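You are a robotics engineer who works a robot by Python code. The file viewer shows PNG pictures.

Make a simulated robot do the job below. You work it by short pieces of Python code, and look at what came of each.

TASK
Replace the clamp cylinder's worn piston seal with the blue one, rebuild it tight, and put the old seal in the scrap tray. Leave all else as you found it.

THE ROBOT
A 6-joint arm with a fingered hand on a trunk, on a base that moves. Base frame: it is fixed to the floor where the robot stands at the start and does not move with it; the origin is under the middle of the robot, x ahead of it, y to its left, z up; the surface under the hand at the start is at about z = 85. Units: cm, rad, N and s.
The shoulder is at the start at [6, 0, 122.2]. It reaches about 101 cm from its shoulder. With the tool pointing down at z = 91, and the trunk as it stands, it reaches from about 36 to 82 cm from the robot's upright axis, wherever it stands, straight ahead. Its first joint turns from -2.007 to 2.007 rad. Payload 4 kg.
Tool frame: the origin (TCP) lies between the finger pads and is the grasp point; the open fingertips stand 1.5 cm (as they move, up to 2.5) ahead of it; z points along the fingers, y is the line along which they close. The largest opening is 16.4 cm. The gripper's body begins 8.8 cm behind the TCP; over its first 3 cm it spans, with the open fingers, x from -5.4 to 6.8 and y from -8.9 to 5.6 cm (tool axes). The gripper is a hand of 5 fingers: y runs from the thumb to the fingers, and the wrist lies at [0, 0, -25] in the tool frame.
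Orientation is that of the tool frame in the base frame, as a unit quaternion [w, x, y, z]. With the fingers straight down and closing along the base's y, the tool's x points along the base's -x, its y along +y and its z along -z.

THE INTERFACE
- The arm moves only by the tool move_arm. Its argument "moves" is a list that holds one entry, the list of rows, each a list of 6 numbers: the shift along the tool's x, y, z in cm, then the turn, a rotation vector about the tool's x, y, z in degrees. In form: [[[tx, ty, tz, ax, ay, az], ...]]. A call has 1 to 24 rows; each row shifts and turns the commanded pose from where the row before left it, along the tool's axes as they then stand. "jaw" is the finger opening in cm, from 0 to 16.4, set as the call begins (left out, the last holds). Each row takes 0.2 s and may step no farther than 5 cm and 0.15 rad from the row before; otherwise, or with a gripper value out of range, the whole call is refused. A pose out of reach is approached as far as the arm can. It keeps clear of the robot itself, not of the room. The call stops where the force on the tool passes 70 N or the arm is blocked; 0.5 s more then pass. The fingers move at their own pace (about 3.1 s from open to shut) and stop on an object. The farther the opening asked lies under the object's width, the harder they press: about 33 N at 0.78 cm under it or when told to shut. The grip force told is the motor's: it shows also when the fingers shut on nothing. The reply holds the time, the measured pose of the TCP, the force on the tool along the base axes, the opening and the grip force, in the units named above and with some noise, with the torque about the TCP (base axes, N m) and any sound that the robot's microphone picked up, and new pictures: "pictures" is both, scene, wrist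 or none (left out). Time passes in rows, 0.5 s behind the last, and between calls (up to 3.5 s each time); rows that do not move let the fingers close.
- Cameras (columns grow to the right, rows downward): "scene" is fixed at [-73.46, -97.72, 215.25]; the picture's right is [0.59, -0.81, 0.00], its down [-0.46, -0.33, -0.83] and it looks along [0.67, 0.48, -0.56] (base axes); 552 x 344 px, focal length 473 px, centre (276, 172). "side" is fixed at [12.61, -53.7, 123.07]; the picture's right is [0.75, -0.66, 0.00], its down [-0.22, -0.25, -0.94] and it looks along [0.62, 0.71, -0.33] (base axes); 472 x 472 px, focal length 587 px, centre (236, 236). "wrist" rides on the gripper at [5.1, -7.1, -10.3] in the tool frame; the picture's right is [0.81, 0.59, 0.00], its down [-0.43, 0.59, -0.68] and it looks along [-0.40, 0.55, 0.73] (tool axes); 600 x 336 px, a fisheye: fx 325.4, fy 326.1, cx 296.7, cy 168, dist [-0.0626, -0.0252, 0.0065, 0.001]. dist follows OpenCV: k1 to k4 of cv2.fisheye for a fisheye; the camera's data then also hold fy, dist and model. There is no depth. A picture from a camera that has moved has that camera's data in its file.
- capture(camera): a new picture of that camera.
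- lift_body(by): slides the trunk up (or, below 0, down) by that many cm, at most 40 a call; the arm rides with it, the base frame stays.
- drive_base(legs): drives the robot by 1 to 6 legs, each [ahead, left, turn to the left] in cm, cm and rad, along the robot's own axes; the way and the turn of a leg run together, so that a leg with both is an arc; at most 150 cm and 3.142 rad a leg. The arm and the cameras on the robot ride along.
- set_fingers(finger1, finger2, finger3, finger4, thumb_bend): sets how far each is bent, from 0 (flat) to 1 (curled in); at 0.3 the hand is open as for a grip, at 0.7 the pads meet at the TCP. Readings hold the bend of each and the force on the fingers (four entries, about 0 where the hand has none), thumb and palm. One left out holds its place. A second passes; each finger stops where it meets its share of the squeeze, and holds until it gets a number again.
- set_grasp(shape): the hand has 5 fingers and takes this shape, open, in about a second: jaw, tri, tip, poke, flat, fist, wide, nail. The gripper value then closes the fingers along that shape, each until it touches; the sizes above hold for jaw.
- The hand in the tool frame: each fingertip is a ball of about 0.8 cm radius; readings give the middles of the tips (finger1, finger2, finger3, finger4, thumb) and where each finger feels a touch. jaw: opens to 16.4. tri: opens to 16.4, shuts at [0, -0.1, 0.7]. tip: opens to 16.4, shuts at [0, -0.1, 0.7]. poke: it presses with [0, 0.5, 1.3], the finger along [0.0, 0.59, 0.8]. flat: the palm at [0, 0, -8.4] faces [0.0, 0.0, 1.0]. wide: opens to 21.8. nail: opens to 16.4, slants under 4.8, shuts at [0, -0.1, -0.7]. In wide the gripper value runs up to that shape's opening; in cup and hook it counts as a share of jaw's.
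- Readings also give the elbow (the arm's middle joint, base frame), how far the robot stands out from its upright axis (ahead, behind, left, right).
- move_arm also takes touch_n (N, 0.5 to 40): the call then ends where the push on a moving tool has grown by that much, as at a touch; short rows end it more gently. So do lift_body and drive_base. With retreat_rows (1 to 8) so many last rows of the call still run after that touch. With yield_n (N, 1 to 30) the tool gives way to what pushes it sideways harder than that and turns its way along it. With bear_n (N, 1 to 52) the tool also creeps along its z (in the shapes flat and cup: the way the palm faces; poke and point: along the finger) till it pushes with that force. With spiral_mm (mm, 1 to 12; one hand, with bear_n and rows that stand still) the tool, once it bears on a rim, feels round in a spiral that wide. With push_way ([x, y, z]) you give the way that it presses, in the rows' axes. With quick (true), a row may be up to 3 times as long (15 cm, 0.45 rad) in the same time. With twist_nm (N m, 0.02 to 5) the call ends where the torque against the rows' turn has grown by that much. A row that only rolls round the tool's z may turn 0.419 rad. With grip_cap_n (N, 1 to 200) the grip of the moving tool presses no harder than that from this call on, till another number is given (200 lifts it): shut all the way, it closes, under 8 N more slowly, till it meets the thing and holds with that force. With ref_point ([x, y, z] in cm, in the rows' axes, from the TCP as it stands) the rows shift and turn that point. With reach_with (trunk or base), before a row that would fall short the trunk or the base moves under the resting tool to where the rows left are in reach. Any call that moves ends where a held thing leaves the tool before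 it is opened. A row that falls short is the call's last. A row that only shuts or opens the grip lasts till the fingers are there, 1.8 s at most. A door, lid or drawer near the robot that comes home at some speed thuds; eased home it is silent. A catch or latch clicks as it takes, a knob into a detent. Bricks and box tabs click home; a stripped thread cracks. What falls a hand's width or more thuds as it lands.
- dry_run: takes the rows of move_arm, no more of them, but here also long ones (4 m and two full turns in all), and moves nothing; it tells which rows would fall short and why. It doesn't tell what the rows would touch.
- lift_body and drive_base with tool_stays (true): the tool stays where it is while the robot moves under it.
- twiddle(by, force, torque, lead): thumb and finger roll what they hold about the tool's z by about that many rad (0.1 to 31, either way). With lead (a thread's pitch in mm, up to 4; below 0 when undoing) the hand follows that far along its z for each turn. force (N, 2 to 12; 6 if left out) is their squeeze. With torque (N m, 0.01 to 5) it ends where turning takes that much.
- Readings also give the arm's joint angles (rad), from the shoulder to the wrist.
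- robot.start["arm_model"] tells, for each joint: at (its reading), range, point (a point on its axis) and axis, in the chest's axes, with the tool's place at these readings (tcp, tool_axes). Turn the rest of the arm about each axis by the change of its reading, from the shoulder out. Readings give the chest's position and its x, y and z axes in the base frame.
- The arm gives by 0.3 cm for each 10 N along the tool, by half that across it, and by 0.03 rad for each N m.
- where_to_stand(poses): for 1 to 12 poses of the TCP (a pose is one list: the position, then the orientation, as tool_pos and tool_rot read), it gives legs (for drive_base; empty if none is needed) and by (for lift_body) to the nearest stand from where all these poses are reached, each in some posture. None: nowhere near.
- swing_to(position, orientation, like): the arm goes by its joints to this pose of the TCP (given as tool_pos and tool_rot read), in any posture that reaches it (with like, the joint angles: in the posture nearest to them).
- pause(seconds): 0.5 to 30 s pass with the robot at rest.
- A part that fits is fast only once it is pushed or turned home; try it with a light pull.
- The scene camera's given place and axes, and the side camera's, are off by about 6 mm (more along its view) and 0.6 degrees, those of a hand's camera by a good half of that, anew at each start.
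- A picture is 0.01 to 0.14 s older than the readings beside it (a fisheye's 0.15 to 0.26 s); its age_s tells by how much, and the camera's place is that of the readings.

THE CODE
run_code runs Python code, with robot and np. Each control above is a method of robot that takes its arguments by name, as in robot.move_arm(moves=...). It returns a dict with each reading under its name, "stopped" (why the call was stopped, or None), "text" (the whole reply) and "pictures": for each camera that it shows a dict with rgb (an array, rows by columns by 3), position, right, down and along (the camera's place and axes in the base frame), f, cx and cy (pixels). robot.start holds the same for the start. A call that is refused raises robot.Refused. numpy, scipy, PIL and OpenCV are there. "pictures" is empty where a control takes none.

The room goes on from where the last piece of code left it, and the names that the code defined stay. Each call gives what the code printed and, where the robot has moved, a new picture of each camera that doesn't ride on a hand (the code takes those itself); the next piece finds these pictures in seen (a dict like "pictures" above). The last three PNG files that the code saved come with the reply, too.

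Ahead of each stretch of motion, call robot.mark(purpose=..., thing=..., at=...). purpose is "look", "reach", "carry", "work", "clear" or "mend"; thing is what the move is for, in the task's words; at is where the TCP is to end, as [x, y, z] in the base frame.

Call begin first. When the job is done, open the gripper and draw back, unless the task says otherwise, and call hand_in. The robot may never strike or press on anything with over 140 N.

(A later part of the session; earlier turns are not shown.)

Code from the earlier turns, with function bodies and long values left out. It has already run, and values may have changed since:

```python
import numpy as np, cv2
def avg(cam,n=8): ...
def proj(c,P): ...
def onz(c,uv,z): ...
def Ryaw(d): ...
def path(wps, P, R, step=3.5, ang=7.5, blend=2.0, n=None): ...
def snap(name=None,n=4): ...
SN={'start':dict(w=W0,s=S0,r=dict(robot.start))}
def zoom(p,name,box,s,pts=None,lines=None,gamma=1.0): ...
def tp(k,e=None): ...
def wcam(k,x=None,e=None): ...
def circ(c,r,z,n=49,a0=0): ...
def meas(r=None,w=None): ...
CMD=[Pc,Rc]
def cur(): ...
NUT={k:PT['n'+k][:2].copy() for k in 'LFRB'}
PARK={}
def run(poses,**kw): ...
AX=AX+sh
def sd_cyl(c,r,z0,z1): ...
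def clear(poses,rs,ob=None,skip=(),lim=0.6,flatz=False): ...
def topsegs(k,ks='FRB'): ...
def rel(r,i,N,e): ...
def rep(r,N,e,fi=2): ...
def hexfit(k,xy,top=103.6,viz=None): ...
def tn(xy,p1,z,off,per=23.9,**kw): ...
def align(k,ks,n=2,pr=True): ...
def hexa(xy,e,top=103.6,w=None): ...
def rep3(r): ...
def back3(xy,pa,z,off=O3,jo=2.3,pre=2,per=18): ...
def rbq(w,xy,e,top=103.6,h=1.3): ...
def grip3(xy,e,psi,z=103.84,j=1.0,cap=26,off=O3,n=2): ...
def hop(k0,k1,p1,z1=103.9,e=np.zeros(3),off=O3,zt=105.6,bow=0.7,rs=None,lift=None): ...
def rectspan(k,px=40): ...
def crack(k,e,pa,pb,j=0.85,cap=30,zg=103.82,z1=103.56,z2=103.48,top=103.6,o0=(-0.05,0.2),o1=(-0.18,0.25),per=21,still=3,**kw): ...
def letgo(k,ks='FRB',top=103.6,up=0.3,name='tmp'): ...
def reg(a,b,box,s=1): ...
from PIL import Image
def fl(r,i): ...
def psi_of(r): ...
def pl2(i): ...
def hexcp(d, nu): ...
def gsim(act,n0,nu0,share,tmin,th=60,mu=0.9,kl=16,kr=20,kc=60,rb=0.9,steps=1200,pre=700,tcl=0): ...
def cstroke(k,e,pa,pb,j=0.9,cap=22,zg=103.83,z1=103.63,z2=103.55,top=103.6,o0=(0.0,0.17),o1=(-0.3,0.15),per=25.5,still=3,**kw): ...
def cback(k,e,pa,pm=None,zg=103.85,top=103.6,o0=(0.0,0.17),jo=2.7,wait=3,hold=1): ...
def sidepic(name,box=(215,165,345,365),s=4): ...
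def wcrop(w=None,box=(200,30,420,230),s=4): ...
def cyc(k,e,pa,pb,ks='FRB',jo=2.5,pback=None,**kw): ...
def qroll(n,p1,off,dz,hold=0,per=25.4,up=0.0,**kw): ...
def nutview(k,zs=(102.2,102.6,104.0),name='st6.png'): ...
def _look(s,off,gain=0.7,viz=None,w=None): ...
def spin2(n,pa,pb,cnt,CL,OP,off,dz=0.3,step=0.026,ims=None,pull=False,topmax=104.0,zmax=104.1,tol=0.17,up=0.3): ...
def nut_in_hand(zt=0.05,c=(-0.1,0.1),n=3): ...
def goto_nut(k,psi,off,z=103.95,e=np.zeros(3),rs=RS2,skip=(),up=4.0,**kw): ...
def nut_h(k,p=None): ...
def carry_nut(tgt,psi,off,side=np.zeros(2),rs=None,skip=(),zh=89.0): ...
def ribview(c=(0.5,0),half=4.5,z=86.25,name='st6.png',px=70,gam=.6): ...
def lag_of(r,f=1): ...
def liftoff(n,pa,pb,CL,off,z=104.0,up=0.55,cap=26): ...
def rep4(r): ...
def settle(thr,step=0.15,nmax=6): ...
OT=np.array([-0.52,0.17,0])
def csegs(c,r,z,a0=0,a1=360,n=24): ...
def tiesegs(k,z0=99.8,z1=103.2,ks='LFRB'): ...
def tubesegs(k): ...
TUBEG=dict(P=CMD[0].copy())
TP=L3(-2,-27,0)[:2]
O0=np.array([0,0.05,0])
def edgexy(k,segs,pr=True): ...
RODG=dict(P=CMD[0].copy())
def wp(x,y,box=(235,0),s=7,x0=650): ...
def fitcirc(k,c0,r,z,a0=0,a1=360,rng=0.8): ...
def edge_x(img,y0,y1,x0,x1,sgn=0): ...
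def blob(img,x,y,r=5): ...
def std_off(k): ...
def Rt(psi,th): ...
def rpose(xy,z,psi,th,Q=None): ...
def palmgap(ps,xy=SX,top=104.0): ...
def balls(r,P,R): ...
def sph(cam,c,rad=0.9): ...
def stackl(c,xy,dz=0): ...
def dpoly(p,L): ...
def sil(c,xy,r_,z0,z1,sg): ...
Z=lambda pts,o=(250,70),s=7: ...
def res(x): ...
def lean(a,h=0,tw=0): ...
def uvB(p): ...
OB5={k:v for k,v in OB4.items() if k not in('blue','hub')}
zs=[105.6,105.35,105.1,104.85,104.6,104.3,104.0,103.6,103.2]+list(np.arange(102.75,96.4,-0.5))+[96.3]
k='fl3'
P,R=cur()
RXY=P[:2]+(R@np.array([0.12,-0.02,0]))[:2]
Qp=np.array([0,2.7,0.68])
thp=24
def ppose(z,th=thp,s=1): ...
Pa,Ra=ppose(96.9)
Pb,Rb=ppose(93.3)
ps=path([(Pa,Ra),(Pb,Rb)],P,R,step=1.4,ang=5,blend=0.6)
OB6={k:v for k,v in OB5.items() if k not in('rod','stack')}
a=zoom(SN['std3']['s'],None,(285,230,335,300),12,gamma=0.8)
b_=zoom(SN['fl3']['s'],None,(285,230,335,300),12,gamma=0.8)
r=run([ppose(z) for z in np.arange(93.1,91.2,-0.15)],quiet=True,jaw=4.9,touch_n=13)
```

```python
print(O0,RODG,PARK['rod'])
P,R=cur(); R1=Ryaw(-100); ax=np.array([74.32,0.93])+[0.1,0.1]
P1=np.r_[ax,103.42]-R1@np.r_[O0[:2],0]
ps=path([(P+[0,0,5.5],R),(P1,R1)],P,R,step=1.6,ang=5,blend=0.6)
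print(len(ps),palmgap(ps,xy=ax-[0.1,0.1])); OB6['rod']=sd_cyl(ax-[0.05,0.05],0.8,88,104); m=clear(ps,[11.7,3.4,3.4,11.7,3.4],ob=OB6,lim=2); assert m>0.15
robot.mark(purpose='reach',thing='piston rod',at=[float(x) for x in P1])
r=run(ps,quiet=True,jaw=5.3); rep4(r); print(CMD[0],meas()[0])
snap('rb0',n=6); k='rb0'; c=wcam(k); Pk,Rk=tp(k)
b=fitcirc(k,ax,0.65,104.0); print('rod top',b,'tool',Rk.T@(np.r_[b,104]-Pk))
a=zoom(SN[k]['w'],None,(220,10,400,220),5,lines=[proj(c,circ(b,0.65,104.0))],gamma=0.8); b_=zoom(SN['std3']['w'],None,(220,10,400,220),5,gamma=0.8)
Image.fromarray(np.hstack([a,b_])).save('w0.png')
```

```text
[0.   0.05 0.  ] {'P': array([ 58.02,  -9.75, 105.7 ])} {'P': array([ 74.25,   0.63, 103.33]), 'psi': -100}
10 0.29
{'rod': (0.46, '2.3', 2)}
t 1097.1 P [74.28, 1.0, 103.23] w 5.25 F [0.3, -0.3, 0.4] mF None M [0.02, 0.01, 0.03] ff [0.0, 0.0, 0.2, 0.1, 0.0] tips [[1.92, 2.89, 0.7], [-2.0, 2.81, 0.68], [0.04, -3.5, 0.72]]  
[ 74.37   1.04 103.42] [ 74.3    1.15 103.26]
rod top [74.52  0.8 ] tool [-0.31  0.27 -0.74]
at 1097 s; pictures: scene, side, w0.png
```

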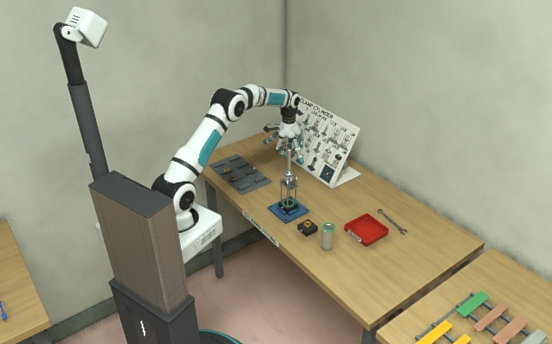

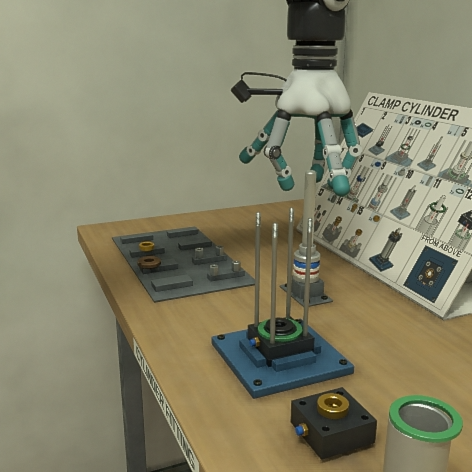

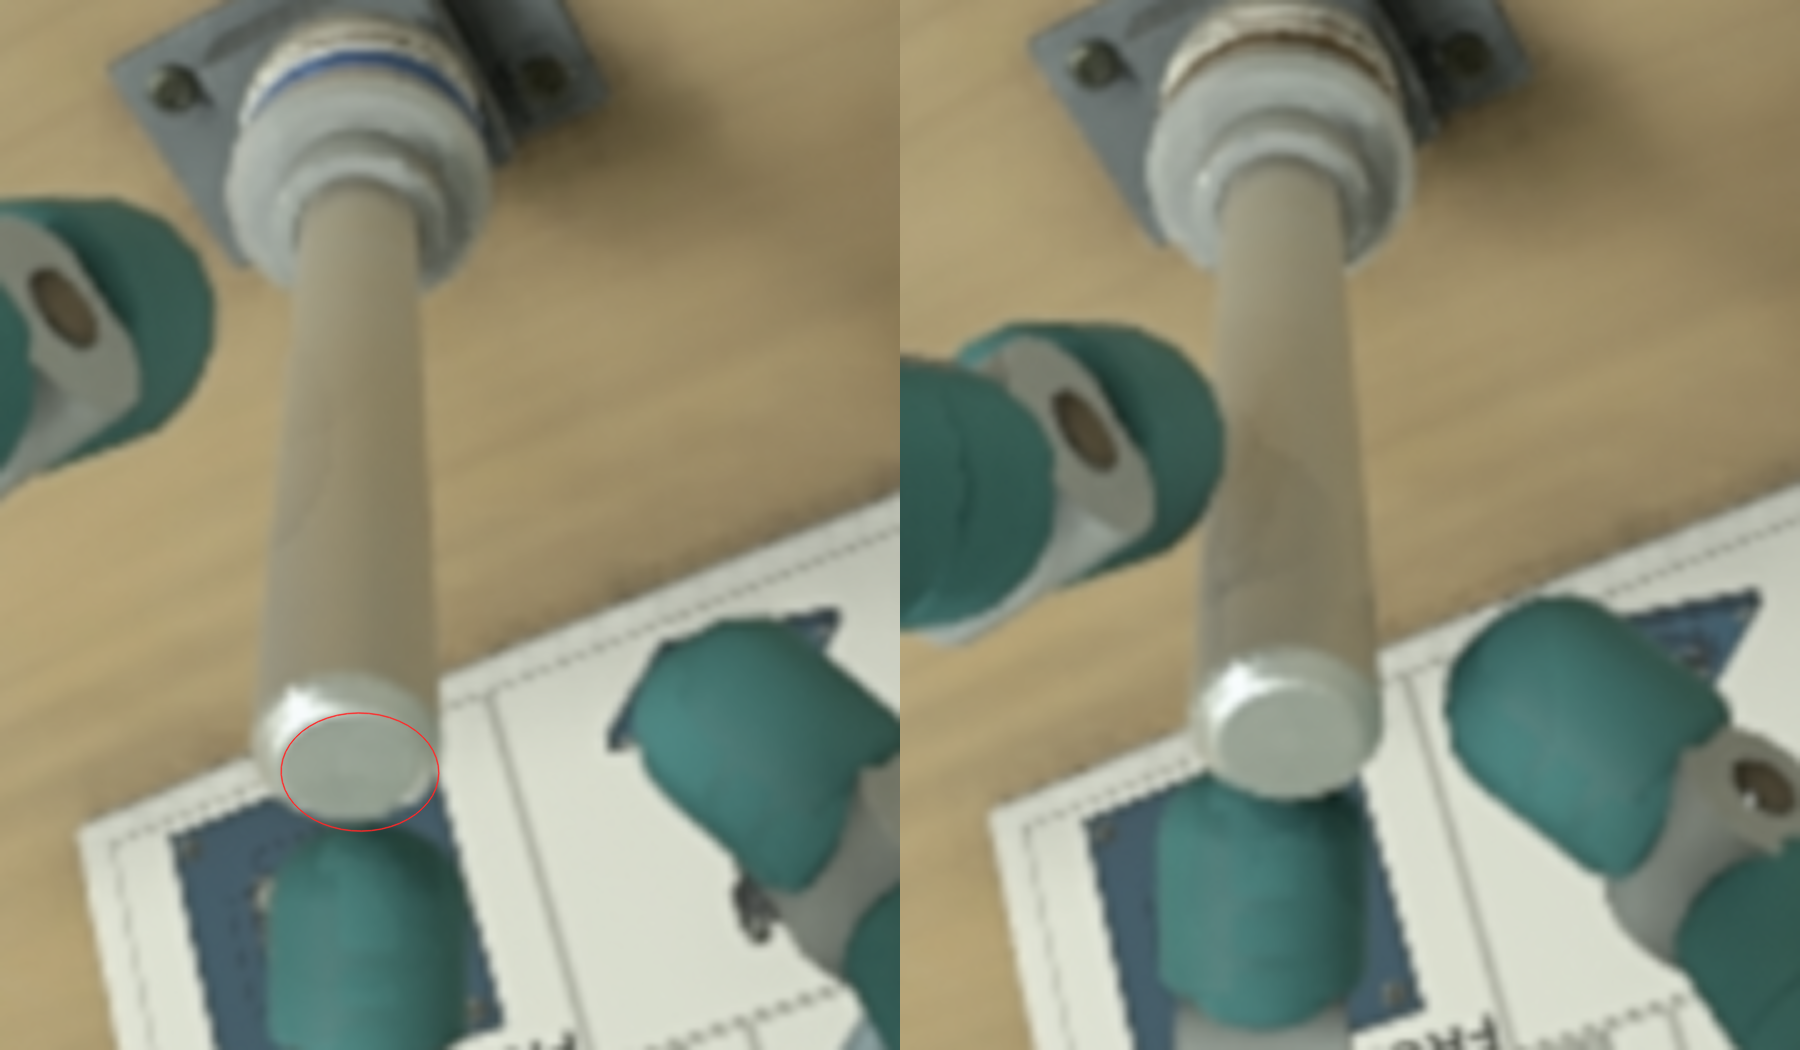

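```python
P,R=cur(); P1=P+R@np.array([-0.37,0.13,0])
r=run([(P*0.5+P1*0.5,R),(P1,R),(P1,R)],quiet=True,jaw=3.0); rep4(r)
r=run([(P1,R)]*4,quiet=True,jaw=1.1,grip_cap_n=16); rep4(r); print(r.get('touch'),meas()[0])
snap('rb1',n=4)
robot.mark(purpose='carry',thing='piston rod with the new seal',at=[58.1,-9.75,105.6])
r=run([(P1+[0,0,h],R) for h in (0.2,0.6,1.2,1.9,2.6,3.2,3.2,3.2)],quiet=True); rep4(r)
snap('rb2',n=4)
Image.fromarray(np.hstack([zoom(SN[k]['w'],None,(220,10,400,220),3.4,gamma=0.8) for k in('rb1','rb2','std0')])).save('w0.png')
zoom(SN['rb2']['s'],'s0.png',(260,120,360,320),6,gamma=0.8)
```

```text
t 1098.2 P [74.28, 0.78, 103.17] w 3.57 F [-0.7, 0.9, 0.6] mF None M [0.01, -0.03, 0.0] ff [0.0, 0.0, 0.0, 0.0, 0.1] tips [[1.41, 1.82, 0.52], [-1.57, 1.99, 0.59], [0.06, -2.48, 0.55]]  
t 1100.4 P [74.26, 0.65, 103.25] w 1.39 F [0.7, -0.5, -0.5] mF [0.1, 0.2, 0.13] M [0.0, -0.01, 0.02] ff [0.0, 6.0, 3.8, 0.0, 8.0] tips [[0.77, 1.1, 0.63], [-0.76, 1.08, 0.48], [-0.02, -1.27, 0.62]]  
[None, [0.55, 0.66, 0.7], [-0.56, 0.63, 0.51], None, [-0.01, -0.83, 0.59]] [ 74.32   0.73 103.23]
t 1102.2 P [74.35, 0.72, 106.46] w 1.45 F [0.3, 0.3, -3.6] mF [0.12, -0.19, -3.41] M [0.02, -0.02, 0.0] ff [0.0, 8.3, 6.3, 0.0, 11.8] tips [[0.77, 1.1, 0.63], [-0.76, 1.08, 0.48], [-0.02, -1.27, 0.62]]
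at 1102 s; pictures: scene, side, w0.png, s0.png
```

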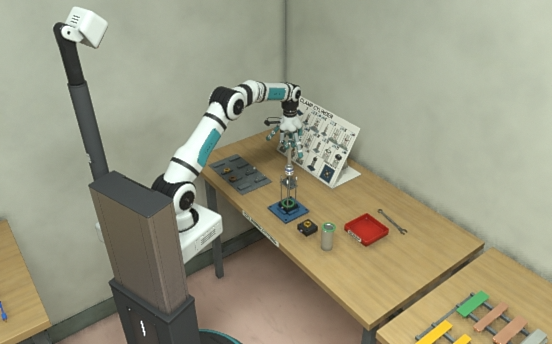

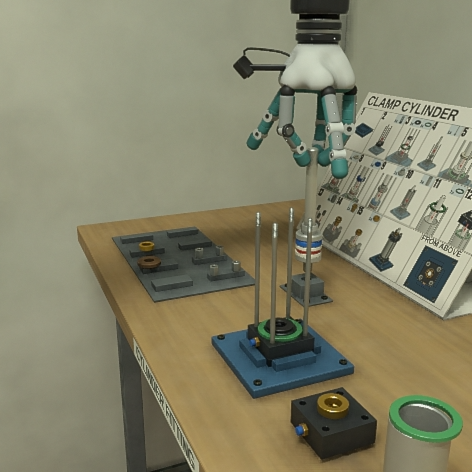

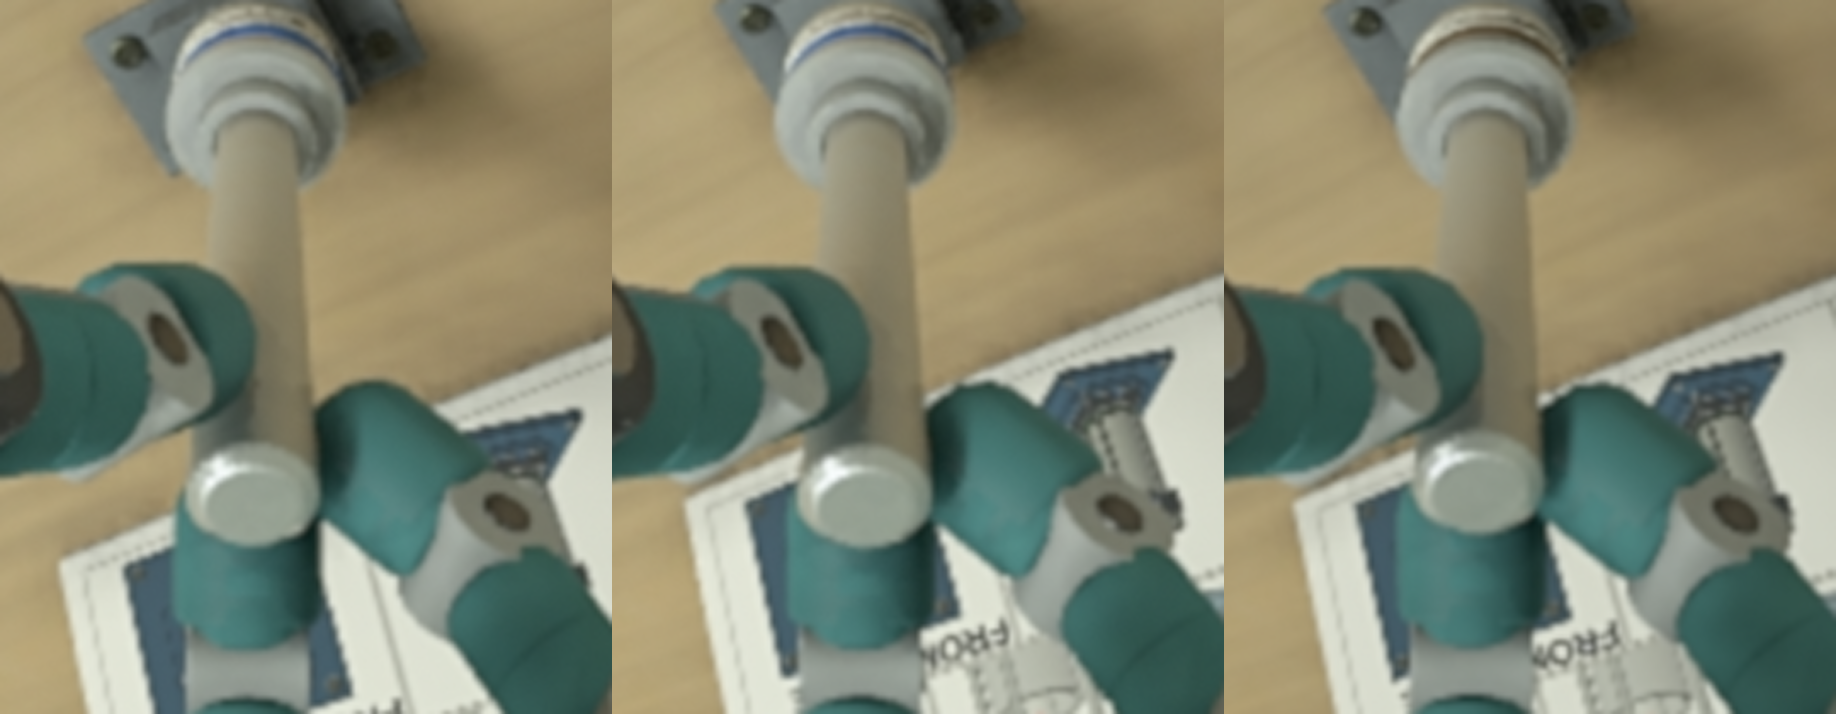

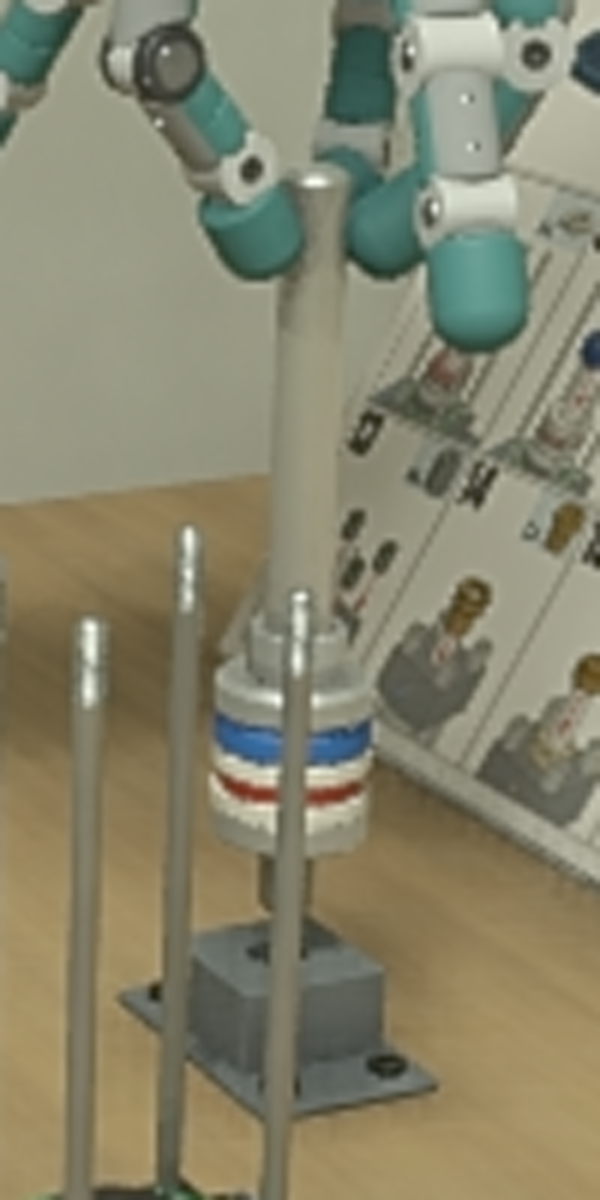

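```python
P,R=cur(); print(P,meas()[0]); e=P-meas()[0]
P1=np.r_[np.array([58.08,-9.78])+[0.2,0.12],120.3]
ps=path([(P+[-1,-0.6,7],R),(np.r_[69,-2.6,122.3],R),(np.r_[60,-8.6,123.2],R),(P1+[0,0,2],R),(P1,R)],P,R,step=2.0,blend=2.5)
def stackgap(ps):
    g=9
    for P_,_ in ps:
        for z_,r_ in ((-17.45,0.7),(-15.45,1.95)):
            for n in NUT.values():
                g=min(g,np.hypot(max(np.linalg.norm(P_[:2]-np.array(n[:2]))-r_-0.27,0),max(P_[2]+z_-103.35,0)))
    return g
print(len(ps),stackgap(ps))
r=run(ps+[(P1,R)]*3,quiet=True); rep4(r); print(CMD[0],meas()[0])
snap('rb3',n=6)
zoom(SN['rb3']['w'],'w0.png',(220,0,400,160),7,gamma=0.8)
zoom(SN['rb3']['s'],'s0.png',(230,60,340,360),5,gamma=0.8)
```

```text
[ 74.43   0.65 106.62] [ 74.37   0.79 106.47]
18 1.6357481717409728
t 1106.9 P [58.47, -9.88, 120.1] w 1.46 F [0.6, 0.2, -2.6] mF [-0.16, 0.04, -3.5] M [0.01, 0.0, 0.01] ff [0.1, 8.3, 6.2, 0.1, 11.7] tips [[0.77, 1.1, 0.63], [-0.76, 1.08, 0.48], [-0.02, -1.27, 0.62]]  
[ 58.28  -9.66 120.3 ] [ 58.39  -9.73 120.12]
at 1107 s; pictures: scene, side, w0.png, s0.png
```

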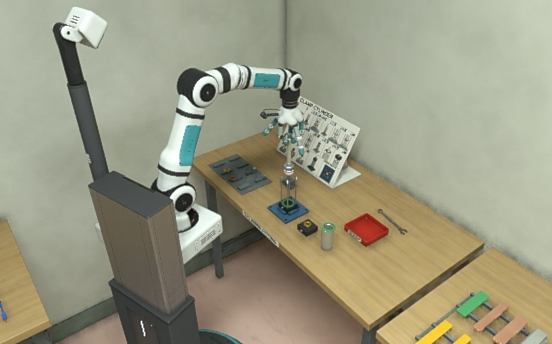

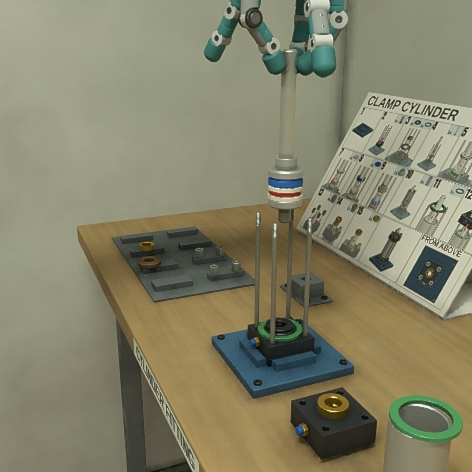

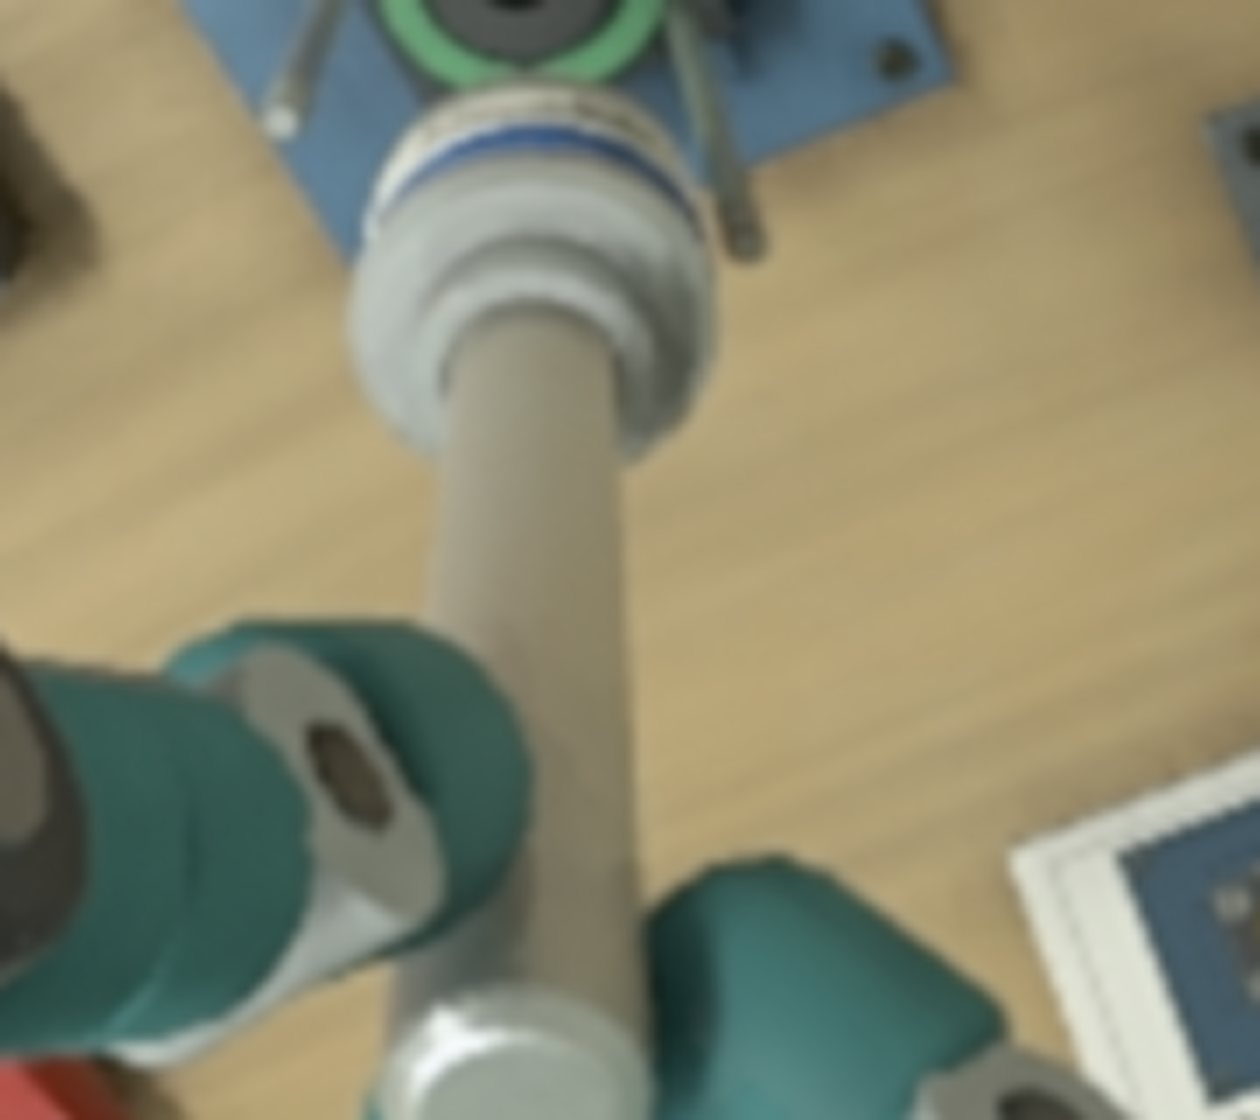

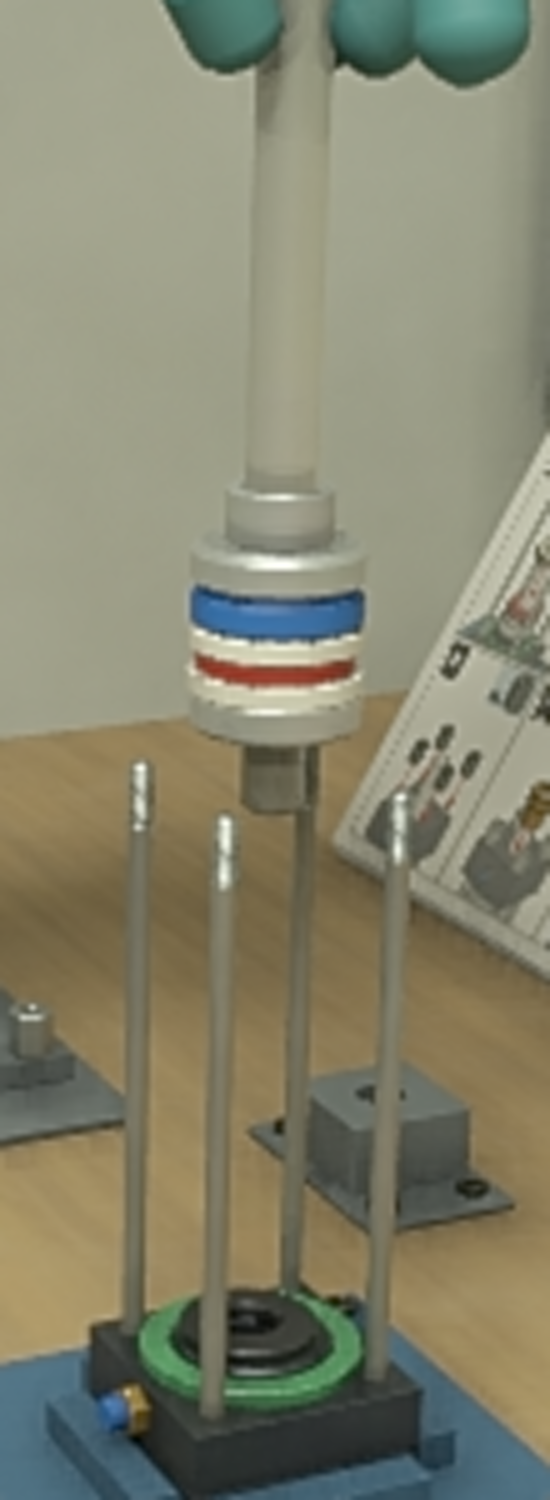

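```python
k='rb3'; c=wcam(k,e=np.zeros(6)); Pk=tp(k,np.zeros(6))[0]; print(Pk)
tips=[onz(c,np.array(q)/7+[220,0],103.3)[:2] for q in((283,120),(746,243))]; print(tips,np.mean(tips,0))
zf=Pk[2]-15.45
fo=fitcirc(k,AX,1.95,zf+3.85); hb=fitcirc(k,AX,1.2,zf+5.25); print('follower',fo,hb)
for kk in('rod1','rod2','rod3'):
    c_=wcam(kk,e=np.zeros(6)); z_=tp(kk,np.zeros(6))[0][2]-15.55; print(kk,tp(kk,np.zeros(6))[0],fitcirc(kk,AX,1.95,z_+3.85),fitcirc(kk,AX,1.2,z_+5.25))
zoom(SN[k]['w'],'w0.png',(220,0,400,160),7,lines=[proj(c,circ(fo,1.95,zf+3.85)),proj(c,circ(hb,1.2,zf+5.25))],gamma=0.8)
```

```text
[ 58.39  -9.73 120.12]
[array([ 55.53, -11.12]), array([60.86, -8.32])] [58.2  -9.72]
follower [58.38 -9.62] [58.6  -9.13]
rod1 [ 58.03  -9.8  105.64] [58.05 -9.56] [58.08 -9.88]
rod2 [ 58.02  -9.75 105.54] [58.06 -9.65] [ 58.19 -10.01]
rod3 [ 58.01  -9.67 106.95] [58.06 -9.57] [58.26 -9.89]
at 1107 s; pictures: w0.png
```

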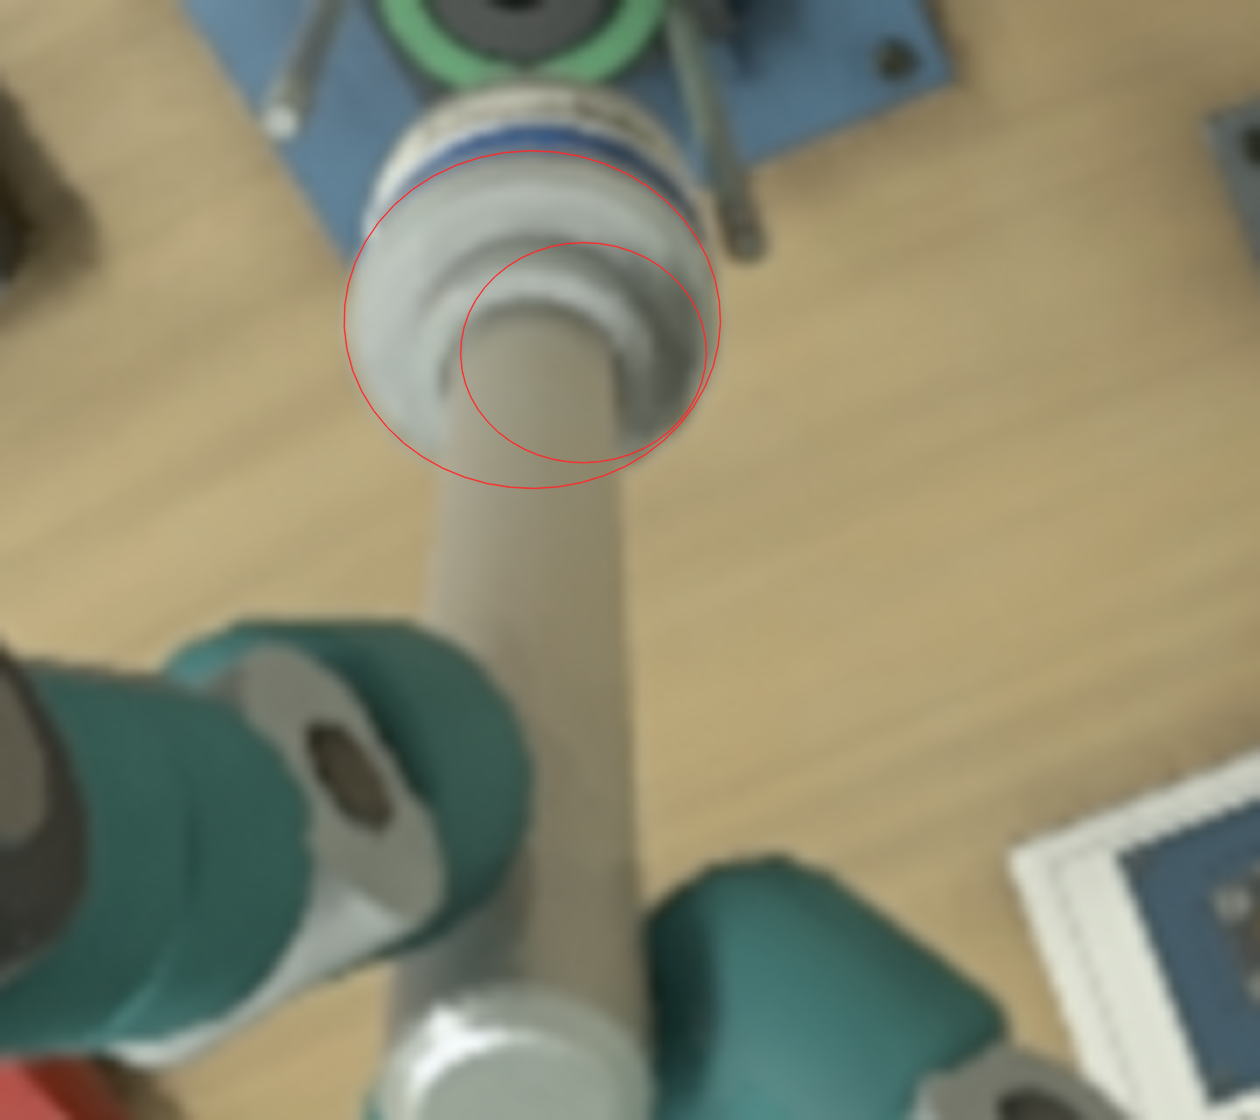

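```python
P,R=cur(); P1=np.r_[P[:2]+[-0.18,-0.07],108.15]
ps=path([(np.r_[P1[:2],118],R),(P1,R)],P,R,step=1.3,blend=1.0)
r=run(ps+[(P1,R)]*3,quiet=True); rep4(r); print(CMD[0],meas()[0])
snap('rb4',n=8)
Image.fromarray(np.hstack([zoom(SN[k]['w'],None,(240,0,360,100),7.5,gamma=0.8) for k in('rb4','rod3')])).save('w0.png')
Image.fromarray(np.hstack([zoom(SN[k]['s'],None,(245,265,315,350),12,gamma=0.7) for k in('rb4','rod3')])).save('s0.png')
```

```text
t 1109.8 P [58.06, -9.9, 108.07] w 1.46 F [0.5, -0.1, -3.6] mF [0.35, 0.24, -3.32] M [-0.04, 0.0, 0.0] ff [0.1, 8.2, 6.3, 0.0, 11.6] tips [[0.77, 1.1, 0.63], [-0.76, 1.08, 0.48], [-0.02, -1.27, 0.62]]  
[ 58.1   -9.73 108.15] [ 58.09  -9.87 108.07]
at 1110 s; pictures: scene, side, w0.png, s0.png
```

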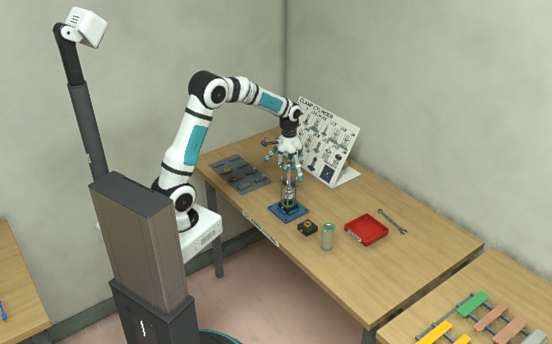

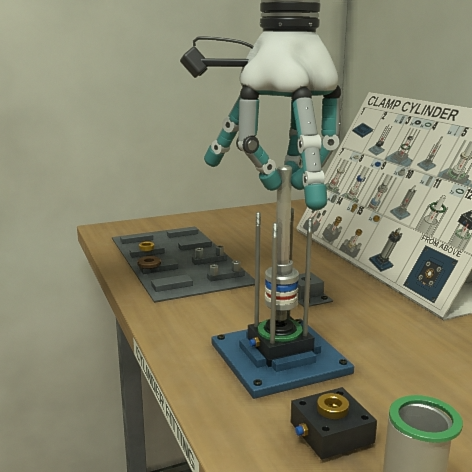

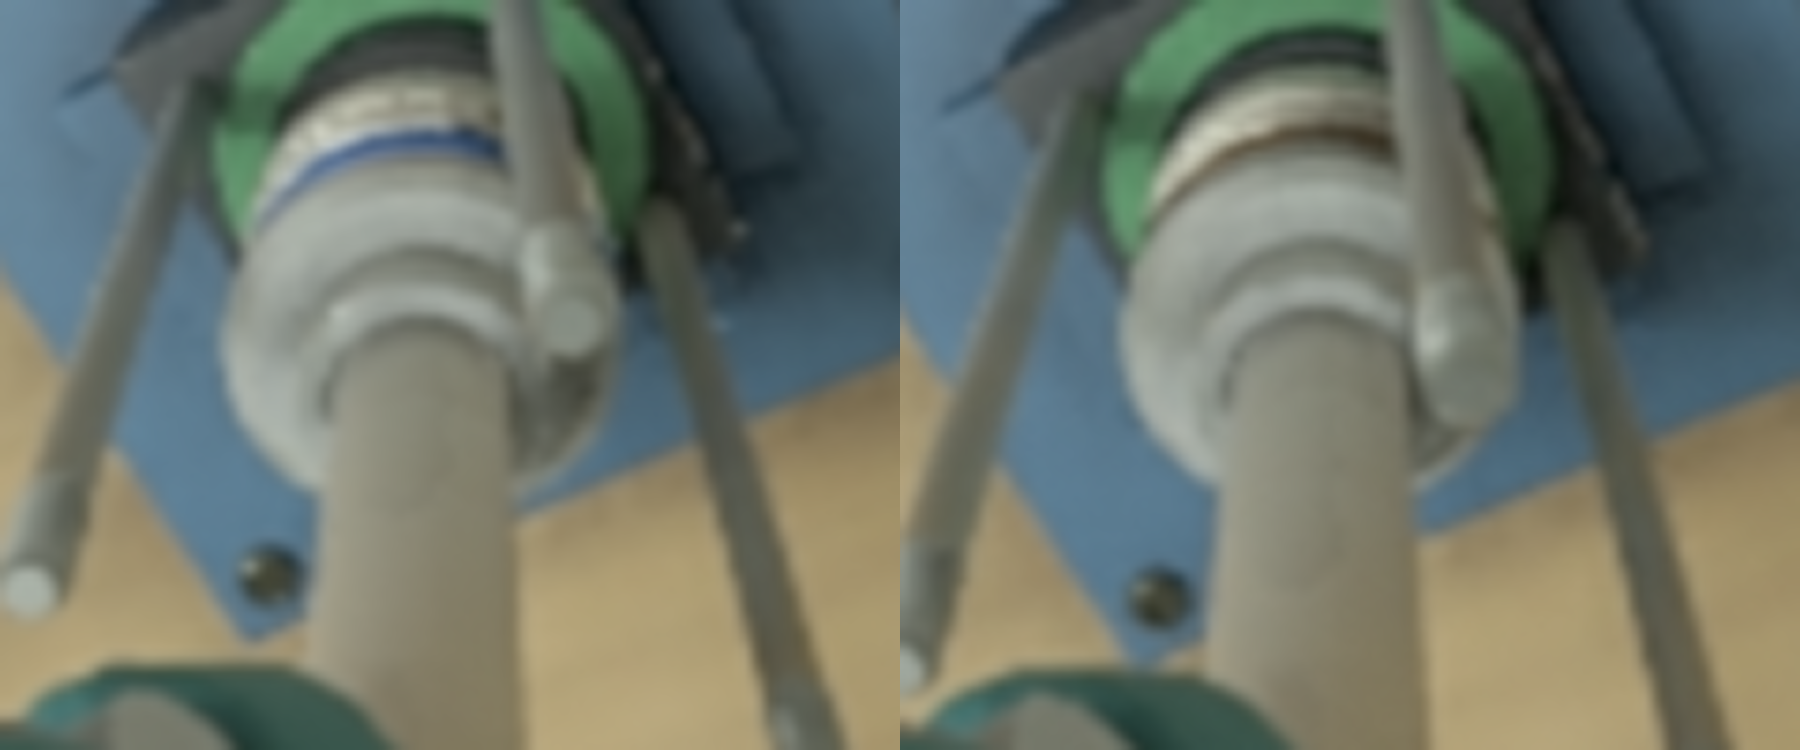

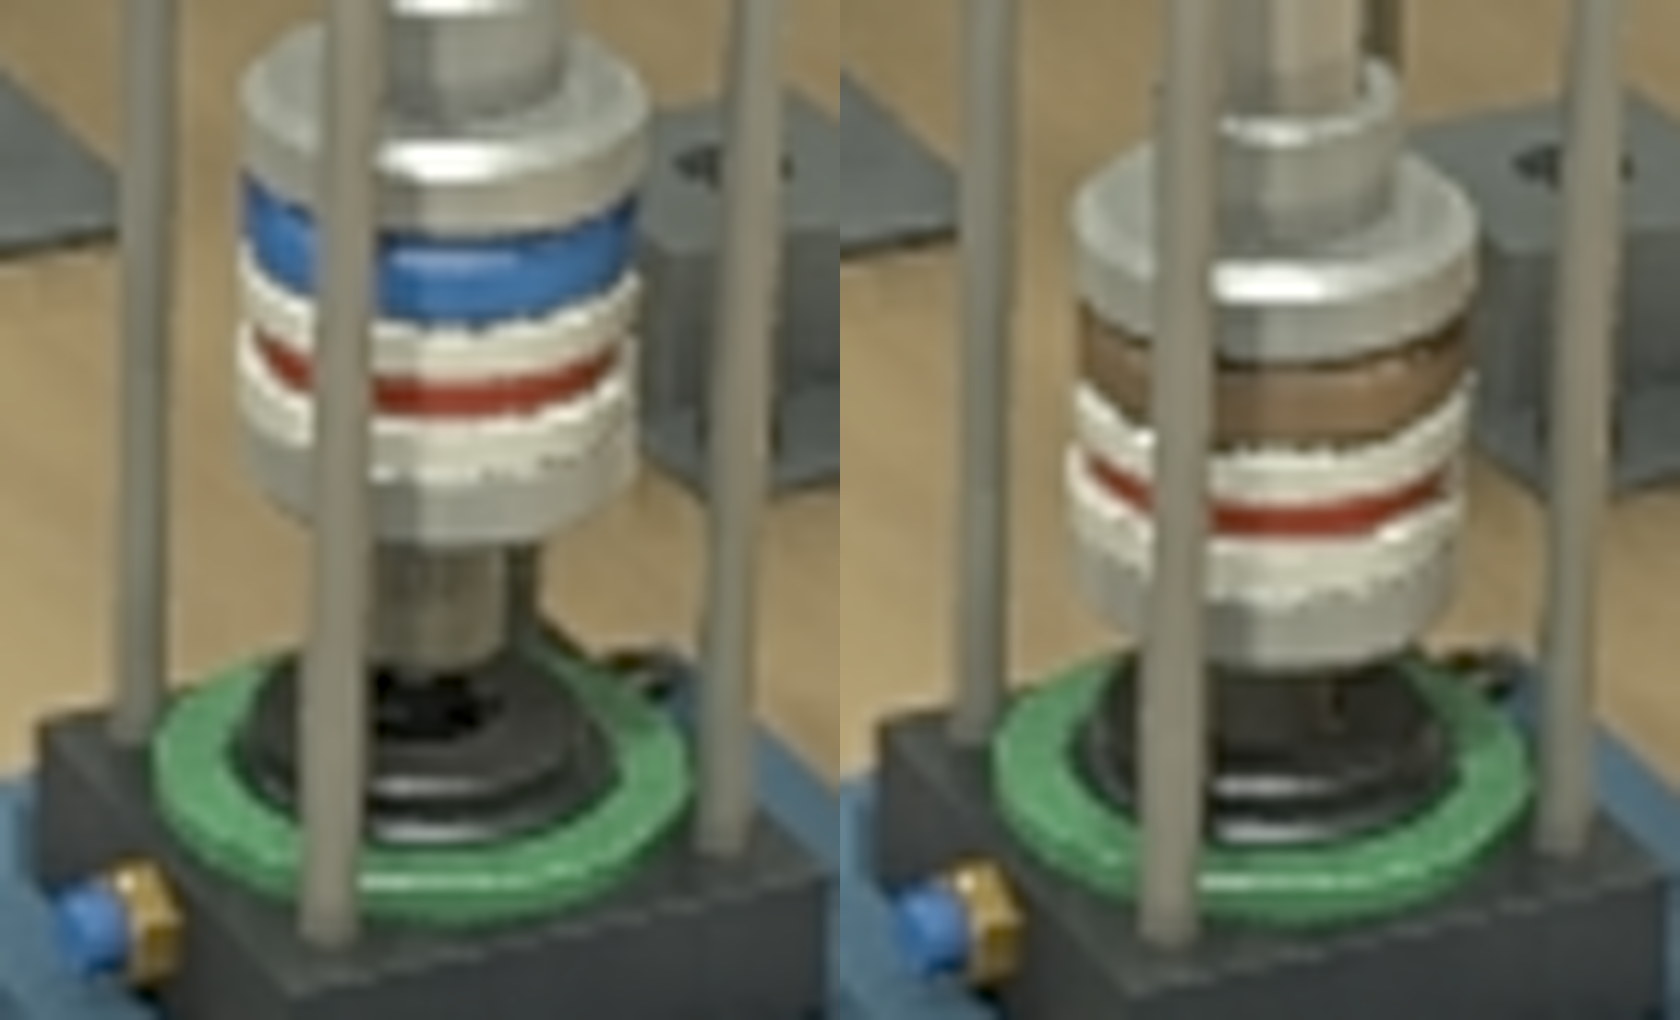

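```python
P,R=cur(); P=P+[-0.04,0.045,0]
r=run([(np.r_[P[:2],z],R) for z in np.arange(108.0,105.2,-0.17)],quiet=True,touch_n=2.2); rep4(r); print(CMD[0],meas()[0])
snap('rb5',n=6)
Image.fromarray(np.hstack([zoom(SN[k]['s'],None,(245,265,315,350),12,gamma=0.7) for k in('rb5','rod2')])).save('s0.png')
```

```text
t 1113.9 P [58.03, -9.89, 105.26] w 1.46 F [0.7, 0.0, -3.1] mF None M [0.02, -0.02, 0.0] ff [0.1, 8.4, 6.7, 0.0, 11.9] tips [[0.77, 1.1, 0.63], [-0.76, 1.08, 0.48], [-0.02, -1.27, 0.62]] stopped in row 17: the force on the tool changed by as much as was asked; the commanded pose now lies on the row's line, as far along as the tool got 
[ 58.08  -9.8  105.34] [ 58.08  -9.8  105.34]
at 1114 s; pictures: scene, side, s0.png
```

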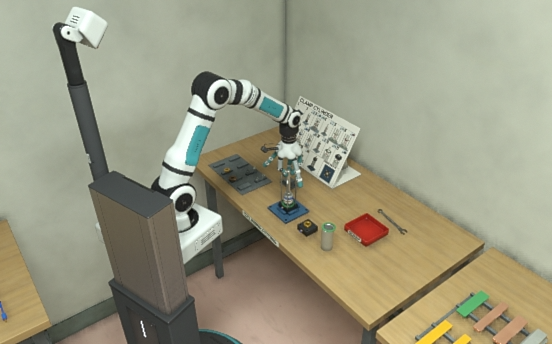

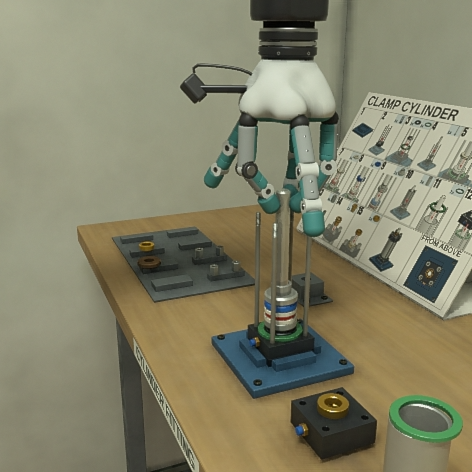

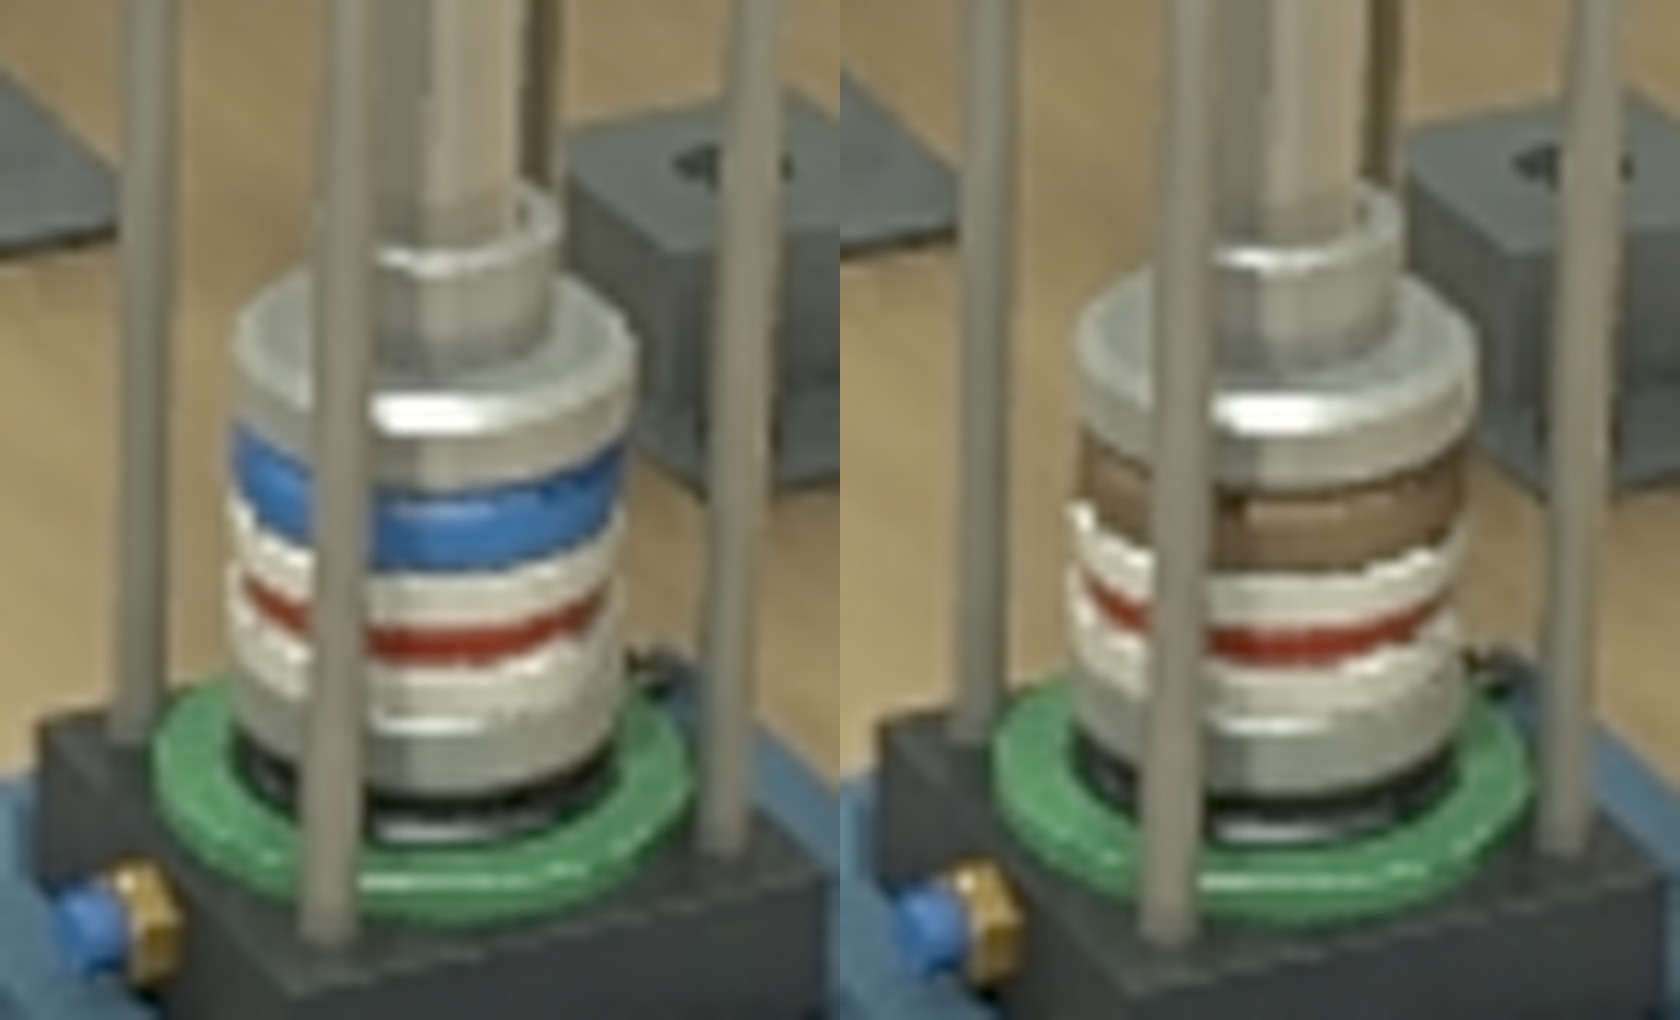

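```python
ks=['tube0','tube1','tube2','tube3','tube5','tube6']
Image.fromarray(np.vstack([np.hstack([zoom(SN[k]['w'],None,(190,40,410,260),2.8,gamma=0.8) for k in ks[i:i+3]]) for i in(0,3)])).save('w0.png')
for k in ks: print(k,tp(k,np.zeros(6))[0],SN[k]['r']['fingertips'],SN[k]['r'].get('touch'))
print(OT,PARK['tube'],TUBEG,TP)
sd=avg('side',8)
Image.fromarray(np.hstack([zoom(sd,None,(372,385,472,472),8,gamma=0.8),zoom(SN['tube2']['s'],None,(235,175,335,262),8,gamma=0.8)])).save('s0.png')
```

```text
tube0 [ 57.94  -9.15 105.51] [[11.03, -3.6, -0.86], [2.97, 3.89, 0.76], [-2.91, 3.91, 0.76], [-11.35, -3.75, -1.06], [-0.07, -4.88, 0.71]] None
tube1 [57.98 -9.34 98.16] [[11.15, -3.72, -1.12], [2.45, 3.28, 0.65], [-2.4, 3.29, 0.68], [-11.35, -3.75, -1.06], [-0.06, -4.17, 0.66]] None
tube2 [58.02 -9.22 98.6 ] [[9.66, -3.17, 0.1], [1.55, 2.11, 0.5], [-1.71, 2.53, 0.65], [-10.05, -3.33, -0.01], [0.05, -2.9, 0.55]] [None, [1.29, 1.83, 0.56], [-1.43, 1.99, 0.56], None, [-0.2, -2.46, 0.52]]
tube3 [58.   -9.21 99.63] [[8.96, -2.83, 0.51], [1.55, 2.11, 0.5], [-1.81, 2.4, 0.62], [-9.79, -3.17, 0.05], [0.05, -2.9, 0.55]] [None, [1.29, 1.67, 0.48], [-1.55, 2.0, 0.57], None, [-0.08, -2.4, 0.43]]
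tube5 [ 48.02 -34.25  94.31] [[8.96, -2.83, 0.51], [1.56, 2.1, 0.43], [-1.8, 2.42, 0.59], [-9.79, -3.17, 0.05], [-0.01, -2.84, 0.48]] [None, [1.32, 1.6, 0.53], [-1.44, 1.91, 0.63], None, [-0.15, -2.36, 0.54]]
tube6 [ 48.03 -34.24  94.36] [[10.98, -3.5, -0.85], [2.54, 3.5, 0.6], [-2.59, 3.57, 0.7], [-11.31, -3.72, -1.06], [-0.06, -4.42, 0.74]] None
[-0.52  0.17  0.  ] {'P': array([ 47.7 , -34.38,  94.15]), 'psi': -81} {'P': array([57.82, -9.26, 98.59])} [ 47.94 -34.87]
at 1114 s; pictures: w0.png, s0.png
```

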